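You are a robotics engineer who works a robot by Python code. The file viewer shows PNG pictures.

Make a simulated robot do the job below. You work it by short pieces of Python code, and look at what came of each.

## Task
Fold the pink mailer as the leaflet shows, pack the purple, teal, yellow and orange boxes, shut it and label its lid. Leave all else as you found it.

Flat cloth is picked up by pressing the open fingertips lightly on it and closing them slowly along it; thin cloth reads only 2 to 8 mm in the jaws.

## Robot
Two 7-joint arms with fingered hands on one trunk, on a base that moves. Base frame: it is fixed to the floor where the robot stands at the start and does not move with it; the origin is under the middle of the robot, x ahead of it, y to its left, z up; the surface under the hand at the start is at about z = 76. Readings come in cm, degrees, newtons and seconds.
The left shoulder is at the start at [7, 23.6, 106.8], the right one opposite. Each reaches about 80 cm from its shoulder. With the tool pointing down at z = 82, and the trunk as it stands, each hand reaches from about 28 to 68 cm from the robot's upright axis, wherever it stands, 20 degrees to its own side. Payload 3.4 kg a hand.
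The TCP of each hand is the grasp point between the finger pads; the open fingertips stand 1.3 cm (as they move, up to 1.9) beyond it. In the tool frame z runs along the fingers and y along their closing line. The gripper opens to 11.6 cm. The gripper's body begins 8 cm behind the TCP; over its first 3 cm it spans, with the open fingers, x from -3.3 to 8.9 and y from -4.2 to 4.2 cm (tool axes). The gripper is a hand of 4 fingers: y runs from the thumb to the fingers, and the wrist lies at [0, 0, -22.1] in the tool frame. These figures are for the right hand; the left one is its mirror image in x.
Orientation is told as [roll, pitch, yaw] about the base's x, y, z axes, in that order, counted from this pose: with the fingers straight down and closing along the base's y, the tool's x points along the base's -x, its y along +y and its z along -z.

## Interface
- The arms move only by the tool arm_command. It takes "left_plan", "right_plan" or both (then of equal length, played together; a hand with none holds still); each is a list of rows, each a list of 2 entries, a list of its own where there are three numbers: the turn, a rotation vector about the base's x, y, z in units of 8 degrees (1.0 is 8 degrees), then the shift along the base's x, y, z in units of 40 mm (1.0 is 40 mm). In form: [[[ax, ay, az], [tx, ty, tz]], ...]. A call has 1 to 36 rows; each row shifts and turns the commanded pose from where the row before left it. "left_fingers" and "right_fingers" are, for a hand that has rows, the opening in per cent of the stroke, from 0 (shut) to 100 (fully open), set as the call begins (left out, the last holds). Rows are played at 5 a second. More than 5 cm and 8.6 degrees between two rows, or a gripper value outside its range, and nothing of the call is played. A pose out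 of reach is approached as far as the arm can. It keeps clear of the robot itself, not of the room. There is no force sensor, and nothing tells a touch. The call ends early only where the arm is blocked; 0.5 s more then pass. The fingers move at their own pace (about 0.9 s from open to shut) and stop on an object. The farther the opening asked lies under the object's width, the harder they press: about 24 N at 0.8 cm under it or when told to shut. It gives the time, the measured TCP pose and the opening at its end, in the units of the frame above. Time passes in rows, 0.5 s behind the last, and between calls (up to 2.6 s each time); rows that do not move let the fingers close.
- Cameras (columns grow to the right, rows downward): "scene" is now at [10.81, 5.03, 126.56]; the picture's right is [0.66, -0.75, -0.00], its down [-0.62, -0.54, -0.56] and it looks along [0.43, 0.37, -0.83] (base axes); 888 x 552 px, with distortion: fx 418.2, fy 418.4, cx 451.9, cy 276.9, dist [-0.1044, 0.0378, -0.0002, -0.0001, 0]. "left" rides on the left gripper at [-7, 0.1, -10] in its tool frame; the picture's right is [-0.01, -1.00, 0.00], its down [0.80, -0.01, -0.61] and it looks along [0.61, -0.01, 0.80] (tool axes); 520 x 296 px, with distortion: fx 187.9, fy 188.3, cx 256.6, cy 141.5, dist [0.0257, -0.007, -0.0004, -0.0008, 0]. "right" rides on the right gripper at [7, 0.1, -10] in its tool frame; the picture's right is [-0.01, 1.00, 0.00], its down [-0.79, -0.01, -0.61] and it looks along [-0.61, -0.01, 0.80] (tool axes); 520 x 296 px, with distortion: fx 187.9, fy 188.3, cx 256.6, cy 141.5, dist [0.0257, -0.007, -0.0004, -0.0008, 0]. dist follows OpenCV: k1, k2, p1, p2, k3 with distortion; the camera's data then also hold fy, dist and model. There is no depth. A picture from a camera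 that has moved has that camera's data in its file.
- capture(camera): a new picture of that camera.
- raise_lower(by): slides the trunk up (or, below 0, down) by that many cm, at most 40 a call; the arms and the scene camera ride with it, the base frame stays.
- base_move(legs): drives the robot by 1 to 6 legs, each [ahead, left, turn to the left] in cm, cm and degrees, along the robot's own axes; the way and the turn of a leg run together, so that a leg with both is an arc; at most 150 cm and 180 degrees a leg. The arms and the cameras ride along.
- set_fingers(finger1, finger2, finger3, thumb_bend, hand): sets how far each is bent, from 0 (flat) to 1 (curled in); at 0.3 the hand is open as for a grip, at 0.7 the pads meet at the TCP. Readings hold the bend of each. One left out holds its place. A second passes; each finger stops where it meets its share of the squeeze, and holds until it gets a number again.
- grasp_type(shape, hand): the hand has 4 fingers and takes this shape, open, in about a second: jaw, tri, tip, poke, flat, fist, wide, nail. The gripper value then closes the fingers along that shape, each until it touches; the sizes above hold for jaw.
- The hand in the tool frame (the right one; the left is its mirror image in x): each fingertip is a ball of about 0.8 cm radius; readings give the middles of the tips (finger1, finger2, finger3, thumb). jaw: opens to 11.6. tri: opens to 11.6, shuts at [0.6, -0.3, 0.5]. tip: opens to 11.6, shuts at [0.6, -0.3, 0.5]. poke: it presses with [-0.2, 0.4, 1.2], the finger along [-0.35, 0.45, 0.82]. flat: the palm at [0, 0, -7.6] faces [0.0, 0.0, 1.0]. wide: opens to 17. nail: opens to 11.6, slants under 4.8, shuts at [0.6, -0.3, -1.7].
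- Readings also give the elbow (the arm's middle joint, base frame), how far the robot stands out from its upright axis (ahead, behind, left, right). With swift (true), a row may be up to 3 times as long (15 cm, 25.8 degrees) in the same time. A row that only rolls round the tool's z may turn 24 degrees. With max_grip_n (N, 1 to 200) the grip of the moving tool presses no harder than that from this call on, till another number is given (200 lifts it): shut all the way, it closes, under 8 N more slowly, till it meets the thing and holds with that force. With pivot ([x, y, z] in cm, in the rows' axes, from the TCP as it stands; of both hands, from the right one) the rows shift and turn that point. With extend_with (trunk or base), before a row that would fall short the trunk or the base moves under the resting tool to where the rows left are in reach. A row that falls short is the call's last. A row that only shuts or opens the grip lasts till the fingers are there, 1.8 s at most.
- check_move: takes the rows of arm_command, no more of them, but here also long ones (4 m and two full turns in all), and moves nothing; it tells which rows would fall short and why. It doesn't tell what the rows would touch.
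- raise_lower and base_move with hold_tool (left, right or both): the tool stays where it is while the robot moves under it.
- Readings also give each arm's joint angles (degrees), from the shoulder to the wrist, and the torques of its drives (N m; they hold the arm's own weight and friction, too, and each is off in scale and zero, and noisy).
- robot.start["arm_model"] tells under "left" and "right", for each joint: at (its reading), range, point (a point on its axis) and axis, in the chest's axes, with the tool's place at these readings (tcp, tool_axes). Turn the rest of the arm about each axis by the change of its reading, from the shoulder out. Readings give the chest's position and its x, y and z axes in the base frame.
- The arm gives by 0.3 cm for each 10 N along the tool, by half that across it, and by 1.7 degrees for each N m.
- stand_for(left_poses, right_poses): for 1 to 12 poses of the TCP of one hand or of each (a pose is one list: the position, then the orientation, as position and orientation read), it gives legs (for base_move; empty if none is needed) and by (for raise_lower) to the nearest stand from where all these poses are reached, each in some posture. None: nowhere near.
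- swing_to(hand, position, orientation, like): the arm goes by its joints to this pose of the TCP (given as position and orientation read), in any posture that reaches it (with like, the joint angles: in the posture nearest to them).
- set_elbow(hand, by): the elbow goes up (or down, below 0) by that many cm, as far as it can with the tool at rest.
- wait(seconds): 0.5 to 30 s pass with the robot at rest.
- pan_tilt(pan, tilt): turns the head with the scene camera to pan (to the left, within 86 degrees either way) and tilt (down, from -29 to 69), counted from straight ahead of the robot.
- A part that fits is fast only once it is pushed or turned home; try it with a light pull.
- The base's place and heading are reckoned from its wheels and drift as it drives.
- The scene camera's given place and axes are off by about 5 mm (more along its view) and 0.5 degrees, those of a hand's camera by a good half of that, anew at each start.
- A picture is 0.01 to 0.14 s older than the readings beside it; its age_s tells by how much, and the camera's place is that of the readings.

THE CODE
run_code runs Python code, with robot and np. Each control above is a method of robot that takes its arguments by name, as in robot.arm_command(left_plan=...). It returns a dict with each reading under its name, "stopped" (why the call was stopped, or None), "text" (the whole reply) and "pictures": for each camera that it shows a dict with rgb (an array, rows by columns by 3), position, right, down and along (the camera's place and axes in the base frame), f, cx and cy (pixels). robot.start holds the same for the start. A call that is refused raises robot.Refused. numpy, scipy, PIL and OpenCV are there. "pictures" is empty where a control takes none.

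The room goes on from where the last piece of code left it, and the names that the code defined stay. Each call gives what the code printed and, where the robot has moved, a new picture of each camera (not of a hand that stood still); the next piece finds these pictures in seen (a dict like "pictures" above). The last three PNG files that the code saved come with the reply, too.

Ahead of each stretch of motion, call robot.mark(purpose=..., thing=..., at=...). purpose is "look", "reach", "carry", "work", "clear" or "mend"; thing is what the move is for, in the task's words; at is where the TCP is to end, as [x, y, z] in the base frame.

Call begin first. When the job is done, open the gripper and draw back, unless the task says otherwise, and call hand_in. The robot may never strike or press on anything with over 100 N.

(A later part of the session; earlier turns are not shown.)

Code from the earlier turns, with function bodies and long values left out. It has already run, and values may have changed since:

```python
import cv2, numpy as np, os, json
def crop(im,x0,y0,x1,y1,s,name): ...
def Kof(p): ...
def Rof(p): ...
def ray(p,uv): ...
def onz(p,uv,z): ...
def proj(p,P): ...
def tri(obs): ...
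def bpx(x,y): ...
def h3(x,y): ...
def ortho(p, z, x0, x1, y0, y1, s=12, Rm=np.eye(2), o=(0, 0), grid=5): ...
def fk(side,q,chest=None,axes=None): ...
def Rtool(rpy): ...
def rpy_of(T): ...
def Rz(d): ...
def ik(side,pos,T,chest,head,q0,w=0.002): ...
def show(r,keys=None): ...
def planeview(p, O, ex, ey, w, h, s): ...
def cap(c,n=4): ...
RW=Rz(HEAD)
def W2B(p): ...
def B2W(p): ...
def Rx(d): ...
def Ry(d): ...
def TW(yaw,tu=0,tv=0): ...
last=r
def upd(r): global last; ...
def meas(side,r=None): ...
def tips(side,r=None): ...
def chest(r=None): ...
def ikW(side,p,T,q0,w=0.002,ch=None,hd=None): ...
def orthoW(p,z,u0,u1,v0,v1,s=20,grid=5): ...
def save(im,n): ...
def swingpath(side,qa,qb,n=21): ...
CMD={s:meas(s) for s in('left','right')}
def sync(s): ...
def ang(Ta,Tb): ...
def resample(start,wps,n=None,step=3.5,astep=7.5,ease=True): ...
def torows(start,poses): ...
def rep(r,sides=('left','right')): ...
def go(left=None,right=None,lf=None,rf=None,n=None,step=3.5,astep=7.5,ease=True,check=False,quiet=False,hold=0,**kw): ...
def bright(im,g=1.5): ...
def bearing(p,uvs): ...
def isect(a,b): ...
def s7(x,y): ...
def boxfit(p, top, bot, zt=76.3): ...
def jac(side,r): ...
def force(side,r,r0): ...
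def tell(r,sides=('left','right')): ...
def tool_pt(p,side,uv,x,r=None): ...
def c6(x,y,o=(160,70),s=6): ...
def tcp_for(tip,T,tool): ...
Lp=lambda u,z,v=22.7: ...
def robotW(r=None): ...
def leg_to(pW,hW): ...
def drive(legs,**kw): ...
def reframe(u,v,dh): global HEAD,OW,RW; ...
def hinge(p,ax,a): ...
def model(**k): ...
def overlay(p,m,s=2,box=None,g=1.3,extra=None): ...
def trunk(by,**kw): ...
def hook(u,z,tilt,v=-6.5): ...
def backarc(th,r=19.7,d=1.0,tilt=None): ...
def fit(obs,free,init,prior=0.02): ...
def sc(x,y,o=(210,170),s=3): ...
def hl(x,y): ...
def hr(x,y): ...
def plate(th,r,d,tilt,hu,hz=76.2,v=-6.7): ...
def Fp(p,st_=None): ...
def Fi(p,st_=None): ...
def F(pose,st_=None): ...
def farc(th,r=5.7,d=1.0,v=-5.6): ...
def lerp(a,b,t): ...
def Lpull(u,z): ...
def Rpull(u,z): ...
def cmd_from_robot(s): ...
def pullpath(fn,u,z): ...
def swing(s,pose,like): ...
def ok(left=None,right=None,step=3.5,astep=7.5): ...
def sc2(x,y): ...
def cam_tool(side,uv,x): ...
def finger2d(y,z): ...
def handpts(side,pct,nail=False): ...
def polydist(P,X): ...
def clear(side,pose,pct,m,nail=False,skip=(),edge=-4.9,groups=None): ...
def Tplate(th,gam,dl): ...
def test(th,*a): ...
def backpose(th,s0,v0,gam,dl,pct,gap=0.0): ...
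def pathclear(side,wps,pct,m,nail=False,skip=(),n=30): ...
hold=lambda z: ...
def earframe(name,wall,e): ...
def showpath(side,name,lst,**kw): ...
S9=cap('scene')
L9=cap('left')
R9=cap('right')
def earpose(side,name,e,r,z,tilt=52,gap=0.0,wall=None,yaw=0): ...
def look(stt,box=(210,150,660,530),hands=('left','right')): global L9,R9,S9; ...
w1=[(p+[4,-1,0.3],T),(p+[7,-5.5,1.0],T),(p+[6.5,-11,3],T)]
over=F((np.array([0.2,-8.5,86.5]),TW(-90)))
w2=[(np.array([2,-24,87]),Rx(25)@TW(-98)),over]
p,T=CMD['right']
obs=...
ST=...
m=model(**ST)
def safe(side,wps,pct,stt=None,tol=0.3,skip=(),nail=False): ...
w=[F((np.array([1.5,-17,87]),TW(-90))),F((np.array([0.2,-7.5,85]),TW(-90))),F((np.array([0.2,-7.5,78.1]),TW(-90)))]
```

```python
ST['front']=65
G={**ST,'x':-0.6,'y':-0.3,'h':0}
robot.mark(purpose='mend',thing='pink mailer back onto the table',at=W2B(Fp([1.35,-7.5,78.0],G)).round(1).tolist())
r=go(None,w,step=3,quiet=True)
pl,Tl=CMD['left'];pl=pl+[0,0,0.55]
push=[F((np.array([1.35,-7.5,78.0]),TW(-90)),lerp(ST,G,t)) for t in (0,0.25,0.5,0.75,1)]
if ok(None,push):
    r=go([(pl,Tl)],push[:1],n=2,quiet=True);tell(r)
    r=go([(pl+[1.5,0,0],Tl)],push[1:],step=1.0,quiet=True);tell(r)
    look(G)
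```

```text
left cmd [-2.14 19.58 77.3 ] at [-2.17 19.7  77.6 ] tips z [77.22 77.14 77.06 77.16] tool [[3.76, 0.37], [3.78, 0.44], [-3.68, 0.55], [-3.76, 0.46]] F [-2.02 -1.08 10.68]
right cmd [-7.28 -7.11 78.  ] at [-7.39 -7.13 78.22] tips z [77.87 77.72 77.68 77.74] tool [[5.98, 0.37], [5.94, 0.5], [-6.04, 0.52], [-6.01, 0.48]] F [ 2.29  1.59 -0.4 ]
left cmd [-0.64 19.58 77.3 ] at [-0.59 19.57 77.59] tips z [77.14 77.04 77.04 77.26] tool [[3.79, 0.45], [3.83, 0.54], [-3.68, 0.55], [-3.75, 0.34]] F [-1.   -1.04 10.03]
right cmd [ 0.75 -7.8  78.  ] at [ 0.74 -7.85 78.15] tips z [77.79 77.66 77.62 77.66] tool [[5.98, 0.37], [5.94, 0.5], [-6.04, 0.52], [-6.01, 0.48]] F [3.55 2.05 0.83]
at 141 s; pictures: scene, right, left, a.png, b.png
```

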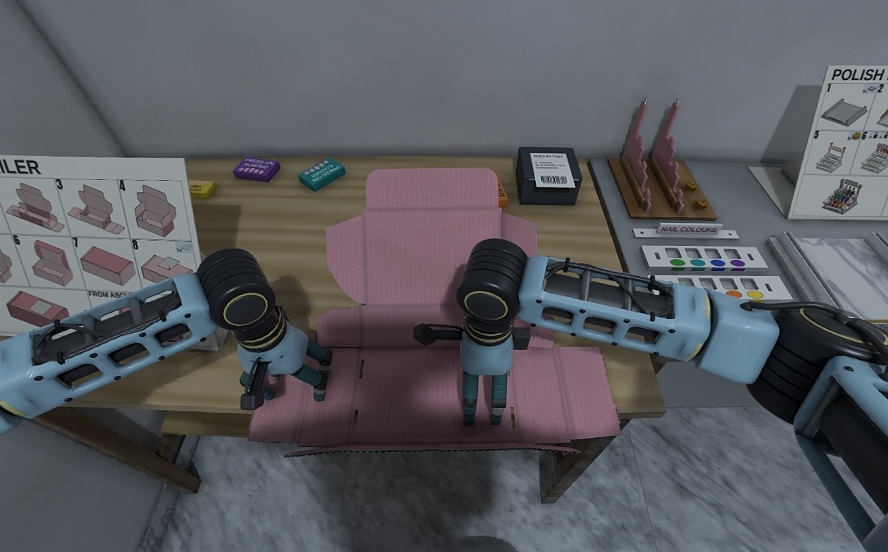

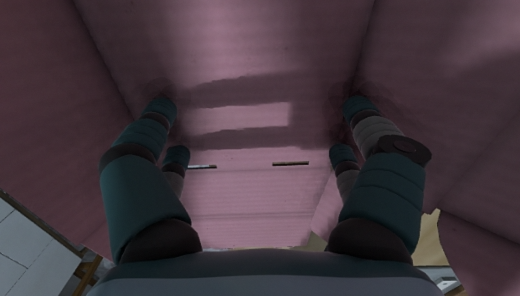

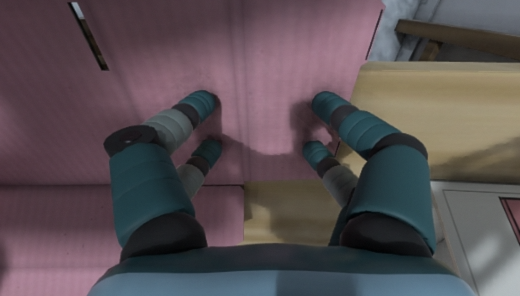

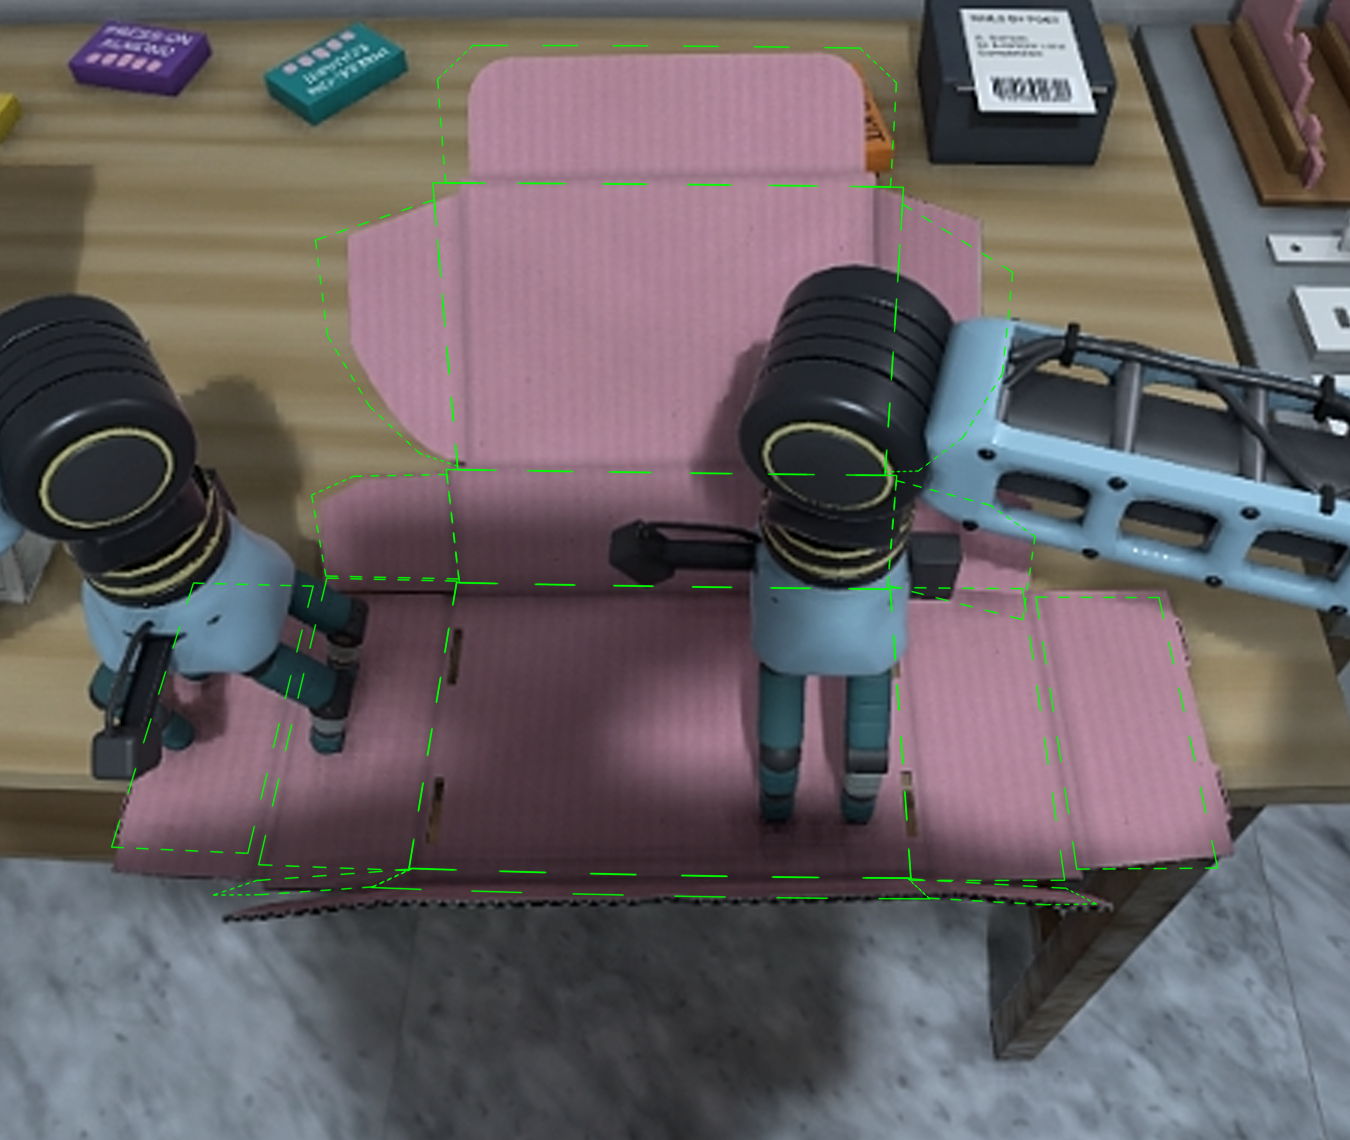

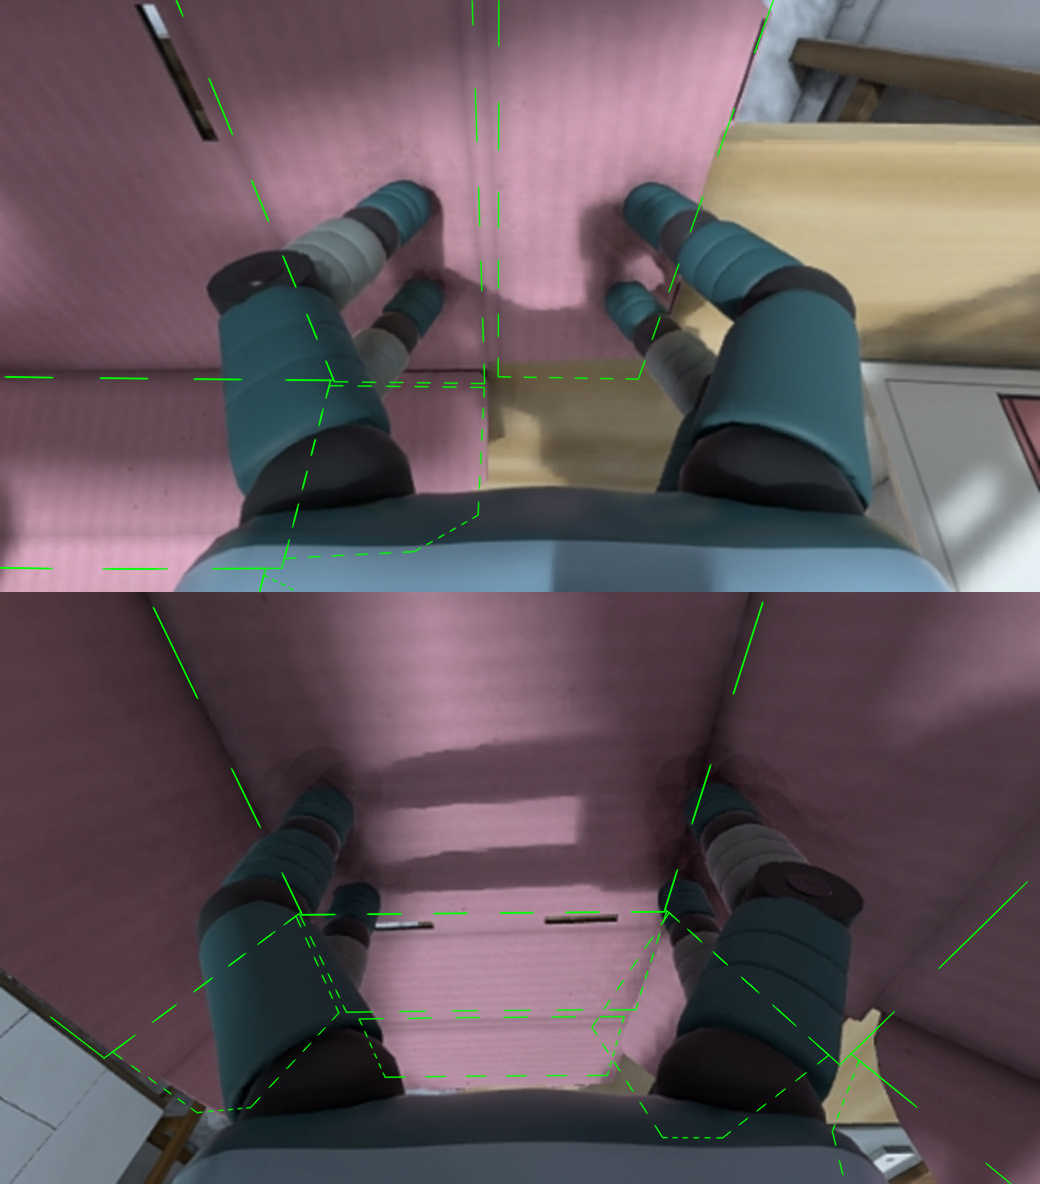

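```python
import inspect
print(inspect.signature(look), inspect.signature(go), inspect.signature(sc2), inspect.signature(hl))
obs=[(S9,'iL',1,sc2(113,871)),(S9,'iR',1,sc2(1233,857)),(S9,'iR',2,sc2(1166,592)),(S9,'base',3,sc2(456,593)),(S9,'lid',1,sc2(462,184)),(S9,'lid',2,sc2(876,176)),(S9,'wL',4,sc2(349,236)),(S9,'eFL',2,sc2(223,919)),(S9,'eFR',2,sc2(1112,907))]
ST=fit(obs,['x','y','h','back','lid','front'],{**ST,'x':-1,'y':-0.5,'h':1.5,'back':50})
look(ST)
```

```text
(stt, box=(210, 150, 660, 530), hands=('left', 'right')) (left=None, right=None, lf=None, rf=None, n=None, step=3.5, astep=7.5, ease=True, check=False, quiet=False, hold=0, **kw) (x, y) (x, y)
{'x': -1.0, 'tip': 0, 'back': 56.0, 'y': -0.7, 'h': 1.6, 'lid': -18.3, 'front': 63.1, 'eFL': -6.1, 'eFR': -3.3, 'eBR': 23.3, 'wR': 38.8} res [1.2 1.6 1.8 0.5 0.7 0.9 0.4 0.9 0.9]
at 141 s; pictures: a.png, b.png
```

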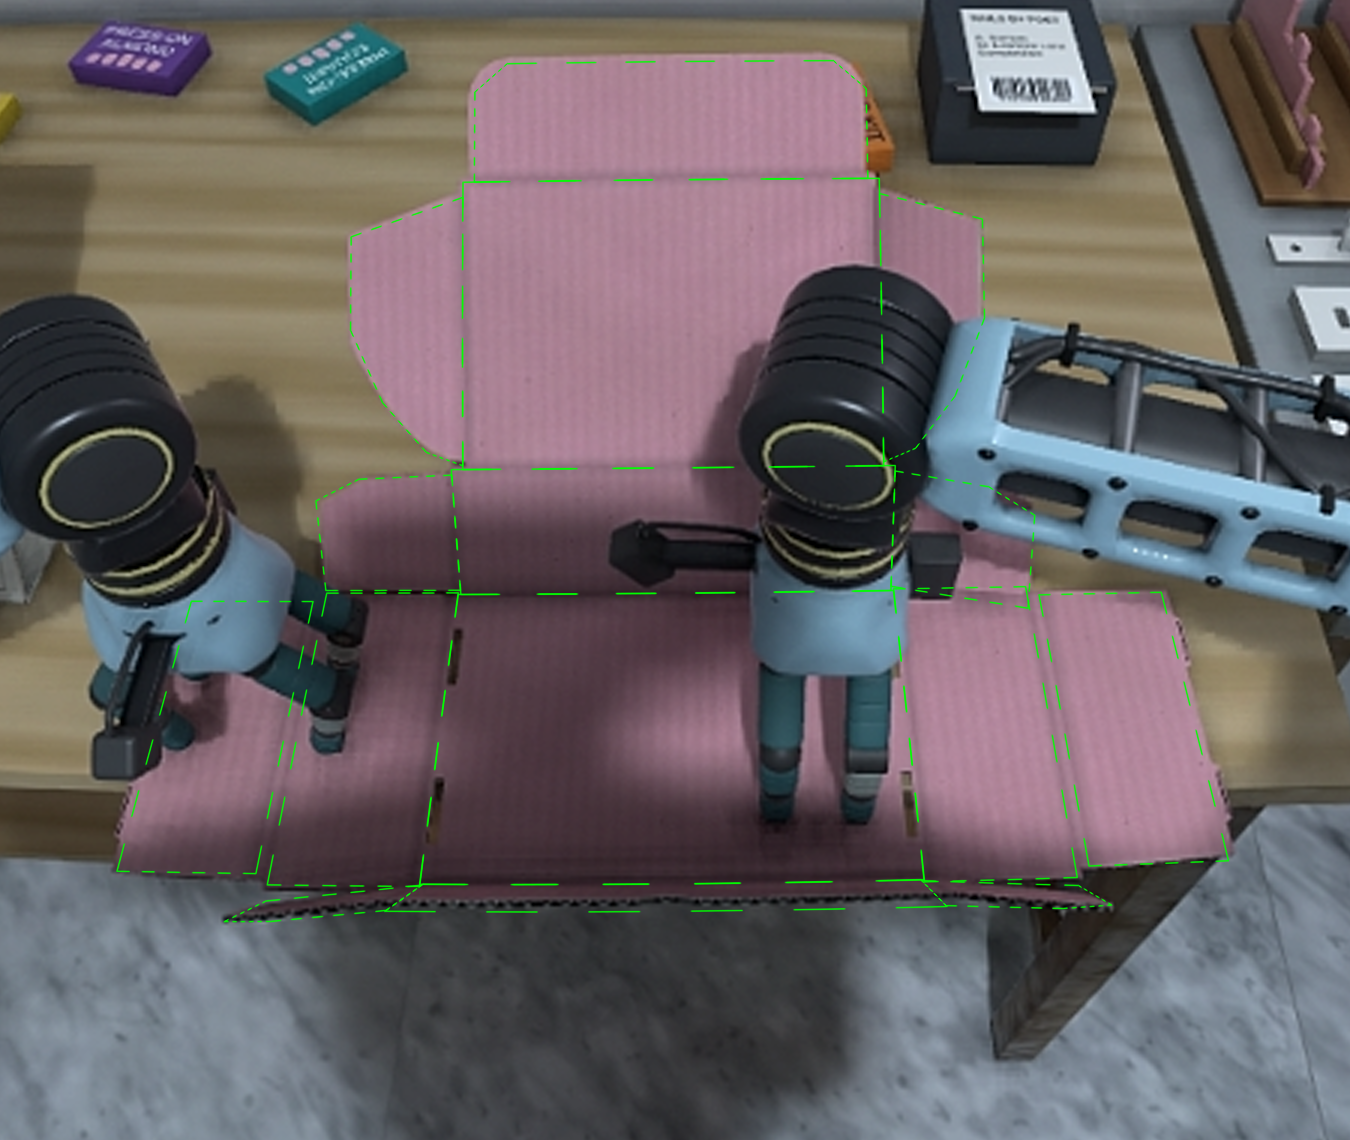

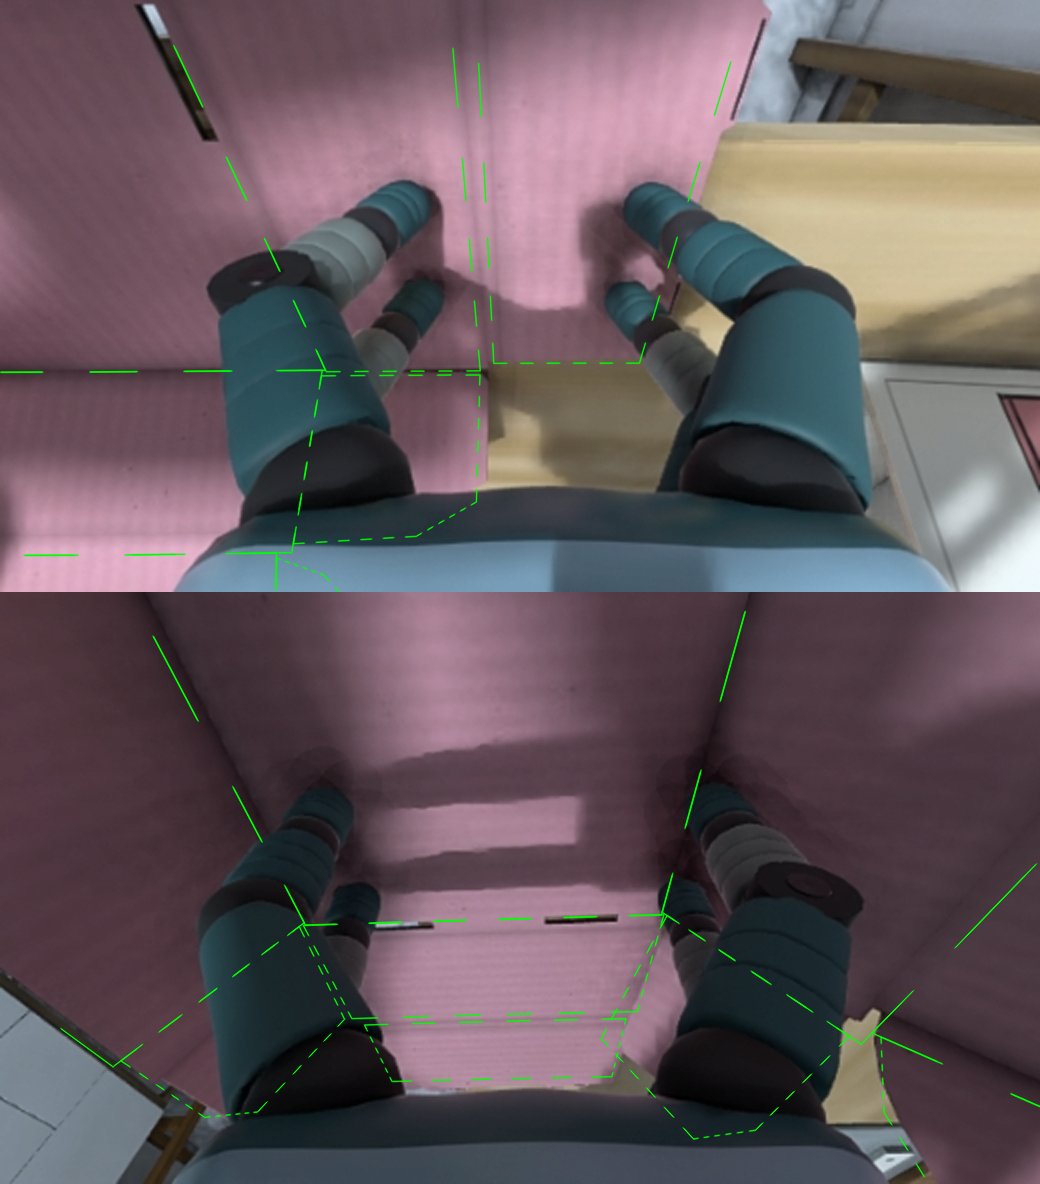

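```python
for s in('left','right'):
    print(s,last[s+'_joint angles'],robot.start['arm_model'][s]['range'])
print(last['chest position'],last['trunk travel left (down, up)'])
def earpinch(side,name,th,e,s,r,dl,cam,st_=None):
    "cam=+1: camera toward the hinge/up; -1: away from the hinge/down"
    o,w,d,no=earframe(name,th,e);c,sn=np.cos(np.radians(dl)),np.sin(np.radians(dl))
    z=-(c*d+sn*w);cd=cam*(-sn*d+c*w);x=cd*(1 if side=='right' else -1);y=np.cross(z,x)
    T=np.c_[x,y,z];return F((o+s*w+r*d-0.5*z,T),st_)
def handX(side,pose,pct):
    A=np.concatenate(list(handpts(side,pct).values()));return pose[0]+A[:,:3]@pose[1].T,A[:,3]
def hh(pl,pctl,pr,pctr):
    X,r1=handX('left',pl,pctl);Y,r2=handX('right',pr,pctr)
    return round(float((np.linalg.norm(X[:,None]-Y[None],axis=2)-r1[:,None]-r2[None]).min()),1)
def qpath(side,poses,q0=None):
    q=np.array(last[side+'_joint angles'] if q0 is None else q0,float);out=[];errs=[]
    for p in poses:
        q,err,pts=ikW(side,p[0],p[1],q);out.append(q.copy());errs.append(np.max(np.abs(err)))
    return np.array(out),max(errs)
ST['back']=60
RH=F((np.array([0.4,-7.2,76.75]),TW(-90)))
np.set_printoptions(linewidth=200)
for name,wk in(('eFL','front'),('eBL','back')):
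  for cam in(1,-1):
    for d0,d1 in((90,90),(75,75),(60,60),(45,45),(30,60)):
        es=np.linspace(0,125,11);P=[earpinch('left',name,ST[wk],e,4.6,4.2,d0+(d1-d0)*e/125,cam) for e in es]
        worst={}
        for e,p in zip(es,P):
            for g,v in clear('left',p,2,model(**{**ST,name:e}),skip=(name,)).items():
                if g not in worst or v[0]<worst[g][0]: worst[g]=v+(int(e),)
        lead=resample(CMD['left'],[(P[0][0]+[0,0,5],P[0][1])],12,ease=False)
        Q,err=qpath('left',lead+P)
        print(name,cam,d0,d1,'err %.2f'%err,'hh',min(hh(p,2,RH,90) for p in P),{k:v for k,v in worst.items() if v[0]<0.6})
        print('    ',Q[12].round(),Q[17].round(),Q[-1].round())
```

```text
left [47.4, 58.3, -67.8, 114.7, 64.5, -85.4, -36.6] [[-66.0, 170.0], [-23.0, 147.0], [-147.0, 147.0], [2.0, 144.0], [-164.0, 164.0], [-115.0, 115.0], [-172.0, 172.0]]
right [61.7, 25.6, -82.9, 100.4, 63.9, -88.9, 74.2] [[-66.0, 170.0], [-23.0, 147.0], [-147.0, 147.0], [2.0, 144.0], [-164.0, 164.0], [-115.0, 115.0], [-172.0, 172.0]]
[-11.75, 1.91, 114.05] [-64.7, 29.3]
eFL 1 90 90 err 5.92 hh 7.5 {'tip+': (0.4, 'front', 125), 'mid+': (-0.4, 'front', 125)}
     [ 50.  59. -93. 144.  24. -89.  91.] [  66.   56. -100.  144.   33.  -87.   32.] [  79.   44. -113.  144.   35.  -88.  -16.]
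eFL 1 75 75 err 6.21 hh 6.3 {'tip+': (0.5, 'front', 125), 'mid+': (0.2, 'front', 125)}
     [ 27.  85. -72. 144.  32. -44.  72.] [ 48.  67. -75. 144.  50. -79.  13.] [  62.   40.  -90.  135.   49. -102.  -29.]
eFL 1 60 60 err 3.45 hh 1.3 {}
     [ 31.  96. -81. 144.  35. -19.  65.] [ 50.  67. -70. 134.  73. -75.  -1.] [  65.   33.  -88.  123.   65. -108.  -31.]
eFL 1 45 45 err 0.00 hh -3.8 {}
     [ 39.  98. -91. 136. 132. -10. -34.] [ 59.  65. -79. 122.  94. -75. -15.] [  73.   25.  -95.  108.   82. -108.  -32.]
eFL 1 30 60 err 0.01 hh 1.3 {}
     [  94.   95. -147.  123.  164.  -30.  -68.] [ 111.   57. -136.  122.  112.  -52.  -20.] [ 113.   16. -131.  123.   94.  -66.  -23.]
eFL -1 90 90 err 5.93 hh 7.0 {'tip-': (0.4, 'front', 125), 'mid-': (-0.4, 'front', 125)}
     [  60.   58. -103.  144.   26.  -87.  -85.] [  73.   55. -107.  144.   35.  -85. -145.] [ 112.   24. -139.  144.   45.  -67. -172.]
eFL -1 75 75 err 6.21 hh 4.3 {'tip-': (0.5, 'front', 125), 'mid-': (0.2, 'front', 125)}
     [  34.   85.  -79.  144.   32.  -43. -108.] [  52.   67.  -78.  144.   51.  -78. -166.] [ 137.   -8. -147.  136.   78.  -32. -172.]
eFL -1 60 60 err 4.91 hh 1.3 {}
     [  30.   96.  -81.  144.   34.  -19. -115.] [ 122.   53. -147.  135.   86.  -43. -172.] [ 138.  -15. -147.  135.   87.  -29. -172.]
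eFL -1 45 45 err 6.50 hh -3.8 {}
     [ -26.  106.  -32.  136.   46.    9. -122.] [-50. 147.  17. 121. -33.  33. -44.] [-66. 147.  50. 125. -79.  70. -37.]
eFL -1 30 60 err 4.11 hh 1.3 {}
     [-47. 103. -14. 123.  20.  31. -99.] [-50. 147.  17. 121. -33.  33. -44.] [-66. 147.  50. 131. -93.  66. -28.]
eBL 1 90 90 err 0.00 hh 7.3 {'mid+': (-0.1, 'wL', 37), 'prox+': (-1.2, 'wL', 0), 'tip-': (0.4, 'back', 125), 'mid-': (-0.7, 'lid', 125), 'prox-': (-0.3, 'lid', 125), 'body': (-1.4, 'wL', 12), 'cam': (-1.5, 'lid', 62)}
     [  68.   17.  -72.   43.   81. -109.   27.] [  64.   23.  -68.   62.   82. -113.  101.] [  64.   15.  -66.   56.   80. -113.  166.]
eBL 1 75 75 err 0.00 hh 6.2 {'mid+': (0.2, 'wL', 25), 'prox+': (-1.2, 'wL', 0), 'tip-': (0.5, 'back', 125), 'mid-': (0.1, 'lid', 125), 'body': (-1.3, 'wL', 0)}
     [  62.   23.  -59.   46.   84. -107.   26.] [  55.   34.  -57.   83.   76. -104.  108.] [  59.   17.  -62.   73.   64. -115.  172.]
eBL 1 60 60 err 1.22 hh 1.7 {'prox+': (0.5, 'wL', 0)}
     [  58.   28.  -56.   47.   95. -102.   24.] [ 49.  45. -56. 100.  75. -89. 112.] [  54.   18.  -62.   84.   49. -115.  172.]
eBL 1 45 45 err 2.00 hh -3.4 {}
     [ 53.  32. -52.  47. 107. -98.  20.] [ 41.  56. -54. 113.  69. -72. 117.] [  48.   19.  -63.   95.   31. -115.  172.]
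eBL 1 30 60 err 1.22 hh 1.7 {}
     [ 47.  34. -49.  45. 118. -95.  14.] [ 43.  56. -56. 113.  69. -71. 117.] [  54.   18.  -62.   84.   49. -115.  172.]
eBL -1 90 90 err 0.00 hh 7.1 {'tip+': (0.4, 'back', 125), 'mid+': (-0.7, 'lid', 125), 'prox+': (-0.3, 'lid', 125), 'mid-': (-0.1, 'wL', 37), 'prox-': (-1.2, 'wL', 0), 'body': (-1.4, 'wL', 12)}
     [  69.   17.  -74.   43.   83. -109. -153.] [  66.   23.  -70.   62.   85. -111.  -78.] [  66.   16.  -70.   56.   83. -111.  -14.]
eBL -1 75 75 err 0.00 hh 4.5 {'tip+': (0.5, 'back', 125), 'mid+': (0.1, 'lid', 125), 'mid-': (0.2, 'wL', 25), 'prox-': (-1.2, 'wL', 0), 'body': (-1.3, 'wL', 0)}
     [  65.   24.  -67.   46.   90. -105. -154.] [ 61.  36. -67.  83.  83. -99. -71.] [  65.   20.  -72.   73.   73. -109.   -6.]
eBL -1 60 60 err 0.00 hh 1.7 {'prox-': (0.5, 'wL', 0)}
     [  60.   29.  -61.   47.   99. -101. -157.] [ 54.  47. -63. 100.  78. -85. -67.] [  62.   21.  -72.   85.   59. -111.    0.]
eBL -1 45 45 err 0.00 hh -3.4 {}
     [  54.   33.  -55.   47.  109.  -97. -161.] [ 45.  57. -58. 113.  70. -70. -63.] [  57.   20.  -73.   94.   42. -115.    3.]
eBL -1 30 60 err 0.00 hh 1.7 {}
     [  48.   35.  -51.   45.  120.  -94. -166.] [ 45.  57. -58. 113.  70. -70. -63.] [  58.   19.  -67.   85.   54. -114.   -2.]
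at 141 s; pictures: none, as the robot has not moved
```

```python
def qpath(side,poses,q0=None,dz=0,du=0):
    q=np.array(last[side+'_joint angles'] if q0 is None else q0,float);out=[];errs=[]
    ch=np.array(last['chest position'],float)+[0,0,dz]+RW@[du,0,0]
    for p in poses:
        q,err,pts=ikW(side,p[0],p[1],q,ch=ch);out.append(q.copy());errs.append(np.max(np.abs(err)))
    return np.array(out),round(float(max(errs)),2)
for dz,du in((4,0),(7,0),(0,-6),(3,-4)):
  print('dz',dz,'du',du, 'right',qpath('right',[RH],dz=dz,du=du))
  q0=None;start=CMD['left']
  for name,wk,cam,d0,d1 in(('eFL','front',1,65,70),('eBL','back',-1,55,70)):
        es=np.linspace(0,125,11);P=[earpinch('left',name,ST[wk],e,4.6,4.2,d0+(d1-d0)*e/125,cam) for e in es]
        lead=resample(start,[(P[0][0]-4*P[0][1][:,2],P[0][1])],12,ease=False)
        Q,err=qpath('left',lead+P,q0,dz,du);q0=Q[-1];start=P[-1]
        print('  ',name,err,Q[11].round(),Q[12].round(),Q[17].round(),Q[-1].round())
```

```text
dz 4 du 0 right (array([[ 57.36,  23.79, -87.05,  95.62,  59.28, -82.95,  71.9 ]]), 0.0)
   eFL 2.06 [ 25.  99. -80. 144.  23. -18.  75.] [ 24.  89. -80. 143.  12. -30.  83.] [ 46.  66. -77. 135.  56. -71.   6.] [ 61.  37. -94. 128.  49. -99. -30.]
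   eBL 0.0 [  66.   25.  -73.   28.  111. -100. -170.] [  61.   27.  -73.   37.  112.  -94. -166.] [ 64.  47. -81.  94.  84. -76. -68.] [ 70.  20. -87.  74.  77. -98.  -3.]
dz 7 du 0 right (array([[ 55.13,  22.43, -88.72,  91.35,  57.22, -79.32,  70.61]]), 0.0)
   eFL 0.16 [ 18.  94. -78. 144.   6. -25.  88.] [ 19.  84. -78. 137.   7. -29.  85.] [ 44.  64. -80. 132.  52. -68.   6.] [ 59.  36. -97. 124.  45. -96. -30.]
   eBL 0.57 [  60.   21.  -53.   24.   91. -101. -172.] [  56.   19.  -52.   24.   90.  -98. -172.] [ 41.  39. -54.  91.  67. -87. -74.] [  50.   14.  -60.   70.   49. -109.  -12.]
dz 0 du -6 right (array([[ 63.03,  20.02, -82.66,  85.31,  65.07, -85.83,  63.48]]), 0.0)
   eFL 0.96 [ 29.  96. -64. 144.  55. -30.  56.] [ 27.  86. -65. 141.  41. -35.  64.] [ 50.  60. -67. 127.  66. -79.  -1.] [  65.   36.  -86.  120.   56. -101.  -39.]
   eBL 2.68 [  72.   16.  -55.   13.   92. -103. -172.] [  69.   14.  -54.   13.   90. -101. -172.] [ 57.  34. -57.  79.  74. -93. -77.] [  66.    8.  -65.   53.   59. -109.  -18.]
dz 3 du -4 right (array([[ 59.89,  20.86, -84.99,  87.17,  62.24, -82.92,  65.72]]), 0.0)
   eFL 0.69 [ 25.  95. -69. 144.  37. -26.  67.] [ 23.  85. -70. 139.  29. -32.  71.] [ 47.  62. -72. 128.  61. -74.   1.] [ 62.  36. -89. 121.  52. -99. -36.]
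   eBL 1.98 [  67.   17.  -54.   16.   91. -102. -172.] [  64.   15.  -53.   17.   90.  -99. -172.] [ 51.  36. -56.  83.  71. -90. -76.] [  60.   11.  -63.   59.   55. -108.  -16.]
at 141 s; pictures: none, as the robot has not moved
```

```python
for thp in(80,86):
 for dz in(0,3):
  print('thp',thp,'dz',dz)
  q0=None;start=CMD['left']
  for name,wk,cam,d0,d1 in(('eFL','front',1,75,75),('eBL','back',-1,55,65),):
        es=np.linspace(0,125,11);P=[earpinch('left',name,thp,e,4.6,4.2,d0+(d1-d0)*e/125,cam) for e in es]
        worst={}
        for e,p in zip(es,P):
            for g,v in clear('left',p,2,model(**{**ST,name:e,wk:thp}),skip=(name,)).items():
                if g not in worst or v[0]<worst[g][0]: worst[g]=v+(int(e),)
        lead=resample(start,[(P[0][0]-4*P[0][1][:,2],P[0][1])],12,ease=False)
        Q,err=qpath('left',lead+P,q0,dz);q0=Q[-1];start=P[-1]
        print('  ',name,err,Q[11].round(),Q[12].round(),Q[17].round(),Q[-1].round(),'hh',min(hh(p,2,RH,90) for p in P),{k:v for k,v in worst.items() if v[0]<0.6})
 print(clear('right',RH,90,model(**{**ST,'back':thp,'front':thp,'lid':-3}),skip=('base',)))
```

```text
thp 80 dz 0
   eFL 1.75 [ 38.  84. -59. 144.  73. -65.  59.] [ 33.  80. -64. 144.  58. -62.  65.] [ 49.  58. -67. 127.  72. -87.   2.] [  61.   38.  -81.  121.   67. -102.  -43.] hh 2.5 {'tip+': (0.5, 'front', 125), 'mid+': (0.2, 'front', 125)}
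   eBL 0.0 [  56.   54.  -62.   82.  107.  -80. -156.] [  53.   51.  -64.   83.  105.  -76. -155.] [ 48.  60. -67. 122.  58. -68. -55.] [  51.   28.  -68.  106.   42. -109.   10.] hh -0.5 {'mid+': (0.5, 'back', 125)}
thp 80 dz 3
   eFL 0.84 [ 32.  83. -60. 144.  63. -61.  61.] [ 28.  77. -64. 141.  52. -60.  65.] [ 45.  57. -68. 124.  67. -84.   1.] [ 58.  38. -83. 118.  62. -99. -44.] hh 2.5 {'tip+': (0.5, 'front', 125), 'mid+': (0.2, 'front', 125)}
   eBL 0.0 [  54.   52.  -64.   79.  106.  -78. -159.] [  51.   49.  -66.   79.  104.  -73. -159.] [ 45.  59. -68. 120.  54. -65. -56.] [  47.   27.  -67.  104.   37. -107.    8.] hh -0.5 {'mid+': (0.5, 'back', 125)}
{'tip+': (-0.6, 'table'), 'mid+': (0.3, 'table'), 'prox+': (3.3, 'back'), 'tip-': (0.7, 'table'), 'mid-': (0.7, 'table'), 'prox-': (4.1, 'front'), 'body': (4.4, 'wR'), 'wrist': (5.5, 'wR'), 'cam': (5.4, 'wR')}
thp 86 dz 0
   eFL 0.0 [ 38.  82. -56. 143.  76. -70.  60.] [ 34.  76. -60. 139.  67. -68.  61.] [ 49.  54. -66. 120.  77. -91.  -1.] [  60.   36.  -79.  114.   71. -104.  -48.] hh 1.7 {'tip+': (0.5, 'front', 125), 'mid+': (0.2, 'front', 125)}
   eBL 0.0 [  52.   59.  -60.   91.  105.  -74. -156.] [  50.   56.  -62.   90.  102.  -70. -155.] [ 40.  62. -63. 127.  48. -66. -53.] [  42.   27.  -63.  112.   29. -111.    8.] hh -0.5 {'mid+': (0.5, 'back', 125)}
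thp 86 dz 3
   eFL 0.0 [ 33.  80. -58. 141.  70. -67.  59.] [ 30.  74. -61. 136.  62. -65.  60.] [ 46.  53. -67. 117.  73. -88.  -3.] [  57.   36.  -81.  112.   68. -100.  -49.] hh 1.7 {'tip+': (0.5, 'front', 125), 'mid+': (0.2, 'front', 125)}
   eBL 0.0 [  50.   58.  -62.   88.  105.  -71. -159.] [  48.   54.  -64.   87.  102.  -67. -159.] [ 37.  61. -64. 124.  44. -62. -53.] [  38.   26.  -62.  109.   24. -108.    6.] hh -0.5 {'mid+': (0.5, 'back', 125)}
{'tip+': (-0.6, 'table'), 'mid+': (0.3, 'table'), 'prox+': (2.8, 'back'), 'tip-': (0.7, 'table'), 'mid-': (0.7, 'table'), 'prox-': (3.6, 'front'), 'body': (3.7, 'wR'), 'wrist': (3.5, 'lid'), 'cam': (4.3, 'wR')}
at 141 s; pictures: none, as the robot has not moved
```

```python
RH=F((np.array([0.3,-7.2,76.75]),TW(-90)))
robot.mark(purpose="work",thing="pink mailer (hold its base down)",at=W2B(RH[0]).tolist())
wr=[(RH[0]+[0,0,1.0],RH[1]),RH]
if ok(right=wr):
    r=go(right=wr,n=3,quiet=True);tell(r)
    P0=earpinch('left','eFL',90,0,4.6,4.2,76,1)
    pre=(P0[0]+Rz(ST['h'])@np.array([-1.4,0,0])-5*P0[1][:,2],P0[1])
    wl=[(CMD['left'][0]+[0,0,3.5],CMD['left'][1]),(np.array([-5,18.5,85.5]),Rz(40)@CMD['left'][1]),pre]
    if safe('left',wl,45,tol=-0.1,skip=('oL','iL')) or True:
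        print(pathclear('left',wl,45,model(**ST),skip=('oL','iL')))
print(pre)
```

```text
left cmd [-0.64 19.58 77.3 ] at [-0.59 19.56 77.56] tips z [77.07 77.04 77.03 77.24] tool [[3.58, 0.47], [3.78, 0.5], [-3.68, 0.55], [-3.75, 0.34]] F [-2.14 -0.83 10.86]
right cmd [-0.5  -7.89 76.75] at [-0.32 -8.03 77.3 ] tips z [76.83 76.9  76.81 76.83] tool [[6.11, 0.46], [5.95, 0.39], [-6.06, 0.5], [-6.01, 0.48]] F [  1.23   3.49 -14.75]
left clearance {}
{}
(array([-10.59,  16.07,  86.11]), array([[-0.03,  1.  ,  0.01],
       [ 0.97,  0.03, -0.24],
       [-0.24,  0.  , -0.97]]))
at 142 s; pictures: scene, right
```

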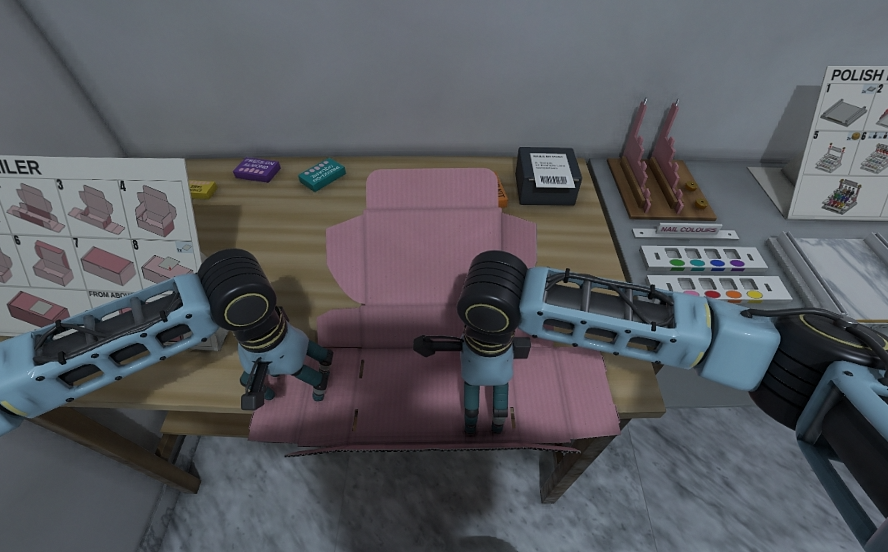

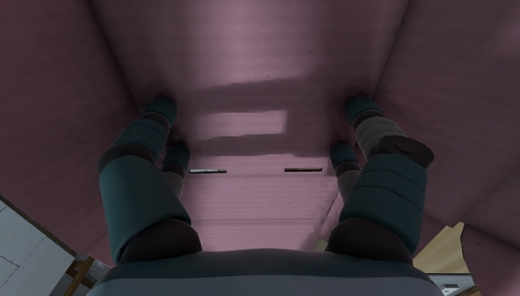

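```python
robot.mark(purpose="reach",thing="pink mailer, front-left ear",at=W2B(pre[0]).tolist())
if safe('left',wl,45,skip=('oL','iL')):
    r=go(left=wl,lf=45,quiet=True,max_grip_n=10);tell(r);rep(r,['left'])
look(ST)
```

```text
left clearance {}
left cmd [-10.59  16.07  86.11] at [-10.56  16.11  86.11] tips z [86.17 85.23 85.15 86.1 ] tool [[3.41, 0.41], [3.46, 0.4], [-3.47, 0.52], [-3.37, 0.5]] F [-2.16  0.56 12.73]
right cmd [-0.5  -7.89 76.75] at [-0.31 -8.   77.32] tips z [76.85 76.84 76.87 76.84] tool [[5.96, 0.47], [5.99, 0.48], [-6.01, 0.45], [-6.01, 0.48]] F [  1.47   4.24 -15.55]
left pos [-10.56  16.11  86.11] err [0.03 0.04 0.  ] aerr 0.4 open 5.21 bend [0.52, 0.52, 0.52, 0.52] 
   q [37.0, 79.0, -51.5, 142.6, 80.6, -76.4, 60.5] tq [6.27, 4.68, 3.68, 2.49, 0.04, 0.17, -0.05] elbow [-29.  46. 109.]
at 146 s; pictures: scene, left, a.png, b.png
```

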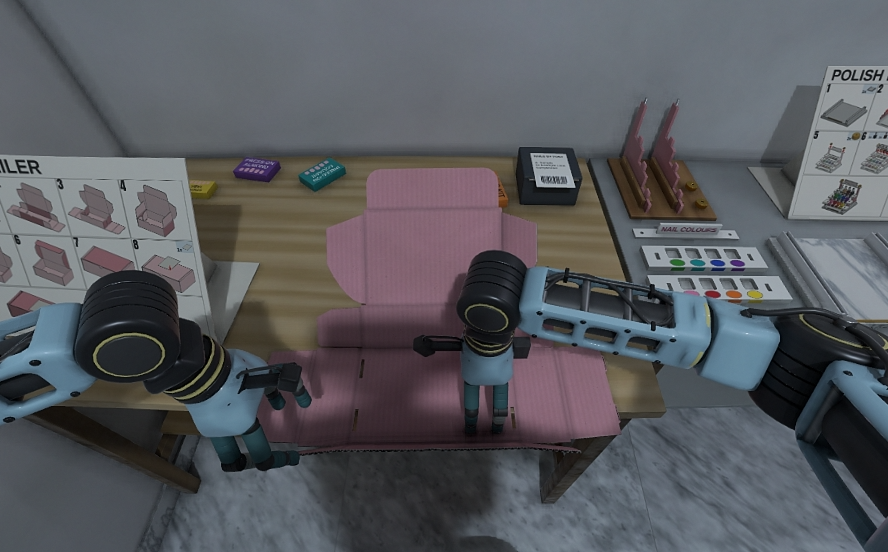

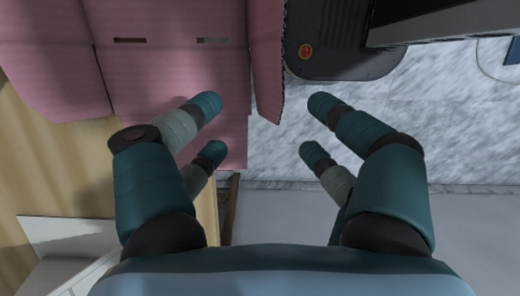

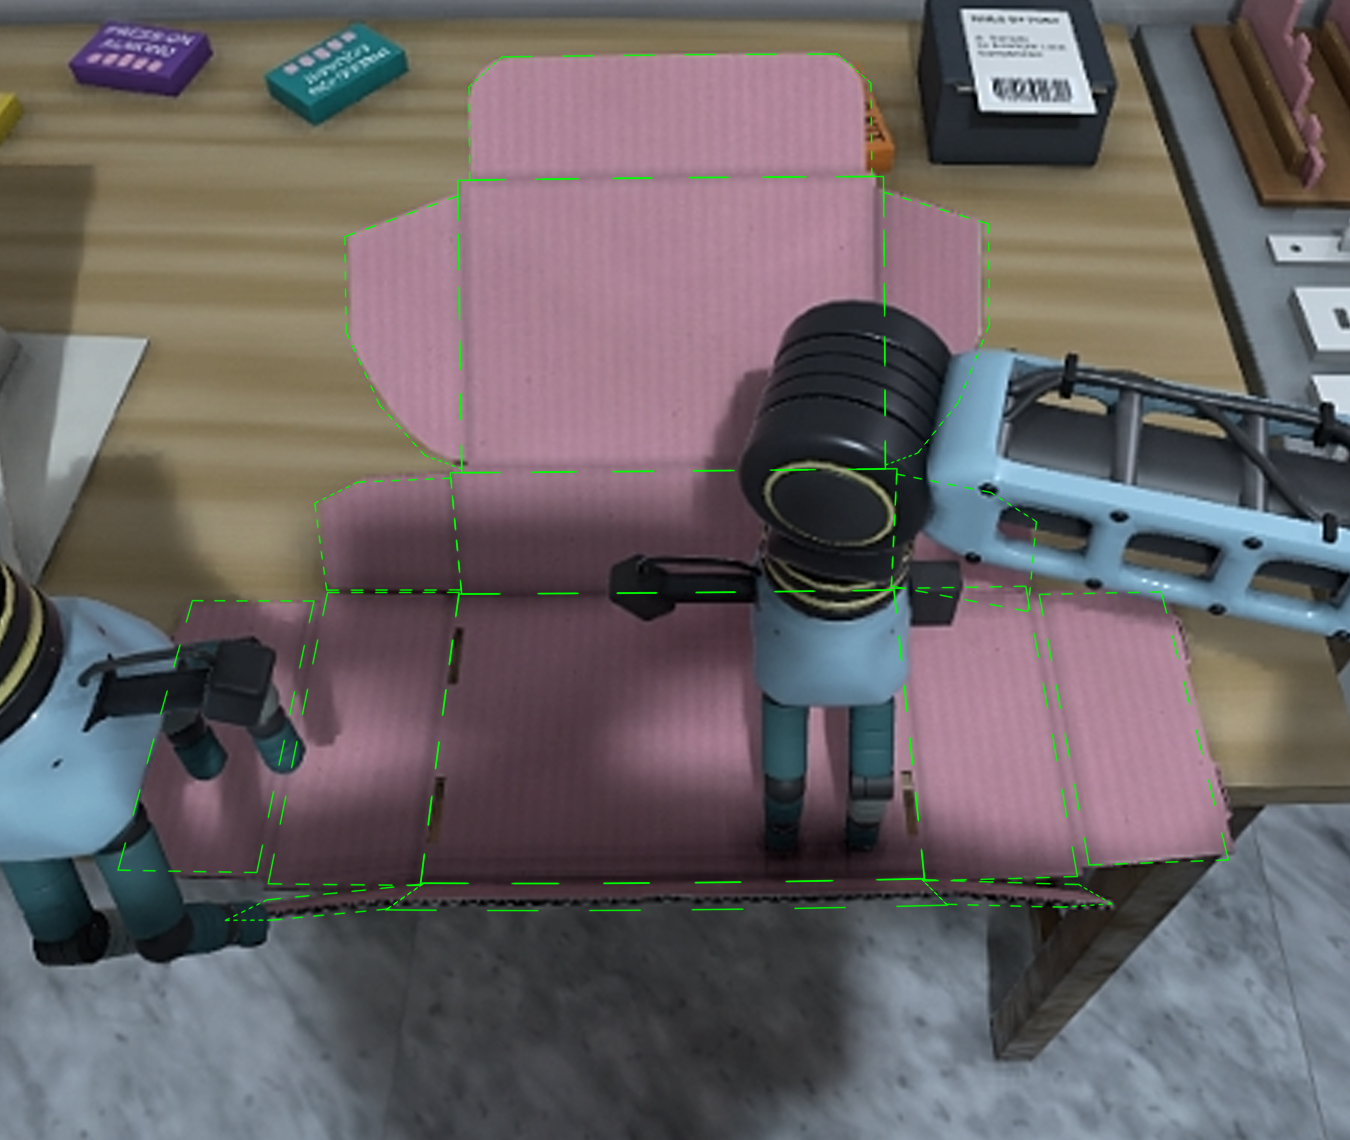

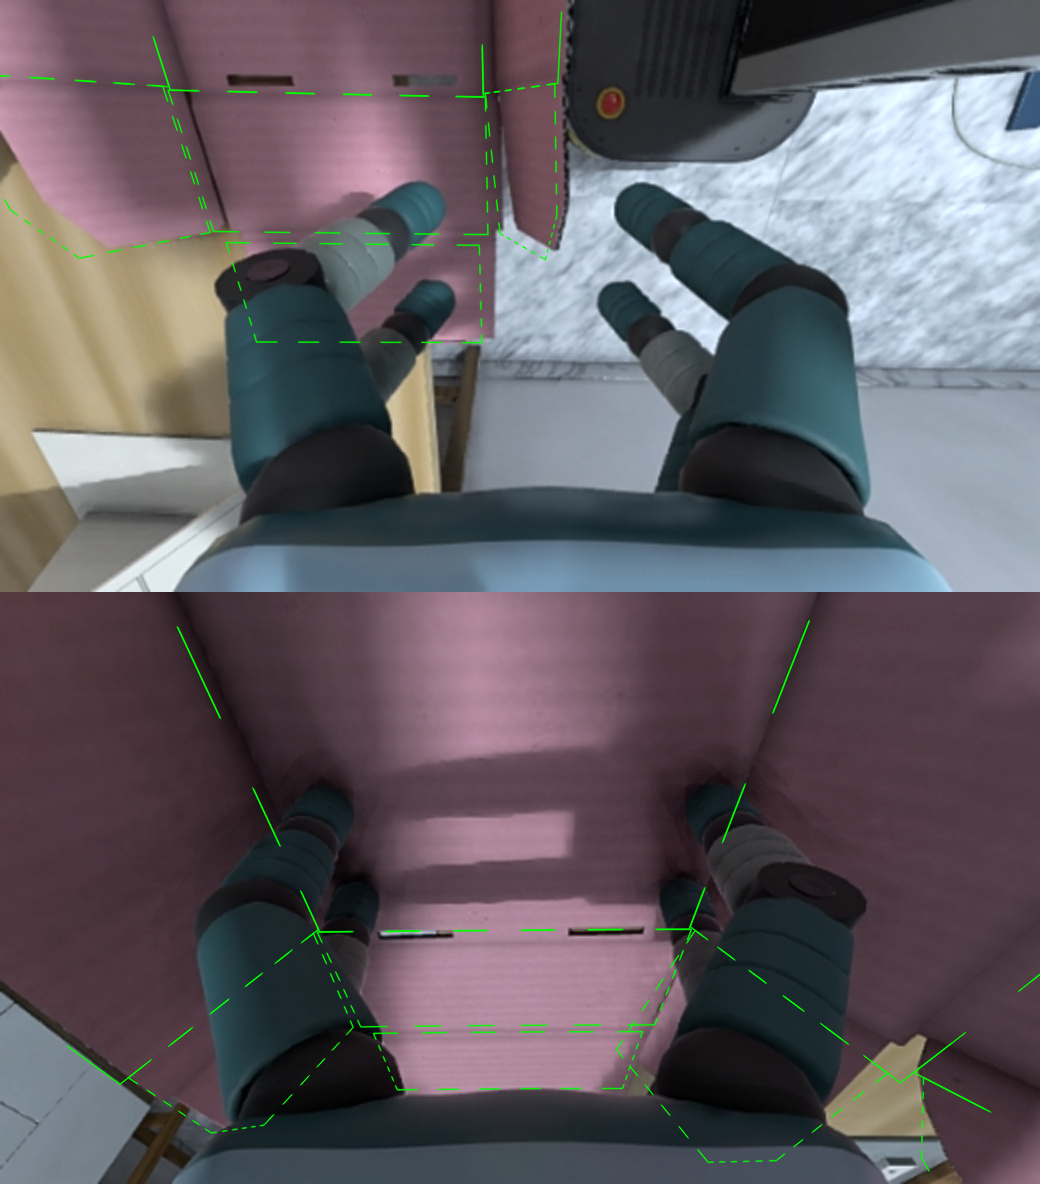

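```python
ST.update(x=-1.2,y=-0.75,back=57,lid=-18)
P0=earpinch('left','eFL',90,0,4.6,4.2,76,1)
mid=(P0[0]+Rz(ST['h'])@np.array([-1.4,0,0]),P0[1])
robot.mark(purpose="reach",thing="pink mailer, front-left ear",at=W2B(P0[0]).tolist())
if safe('left',[mid],45):
    r=go(left=[mid],n=3,quiet=True)
    r=go(left=[P0],lf=0,n=4,quiet=True,max_grip_n=10);tell(r);rep(r,['left'])
look({**ST,'front':90,'eFL':0})
```

```text
left clearance {'tip-': (0.6, 'eFL'), 'mid-': (0.9, 'eFL')}
left cmd [-9.36 14.85 81.26] at [-9.26 14.72 81.35] tips z [81.4  80.54 80.46 81.29] tool [[1.21, 0.42], [0.58, 0.34], [-2.18, 0.46], [-2.59, 0.56]] F [-1.76  0.96 14.61]
right cmd [-0.5  -7.89 76.75] at [-0.31 -8.01 77.32] tips z [76.86 76.8  76.94 76.82] tool [[5.96, 0.47], [5.93, 0.51], [-6.02, 0.37], [-5.97, 0.51]] F [  1.6    3.78 -16.7 ]
left pos [-9.26 14.72 81.35] err [ 0.09 -0.13  0.09] aerr 0.4 open 2.31 bend [0.68, 0.71, 0.6, 0.58] 
   q [35.5, 71.7, -58.8, 136.1, 71.1, -74.1, 60.4] tq [7.06, 4.56, 4.18, 2.72, 0.05, 0.24, -0.09] elbow [-27.  45. 106.]
at 149 s; pictures: scene, left, a.png, b.png
```

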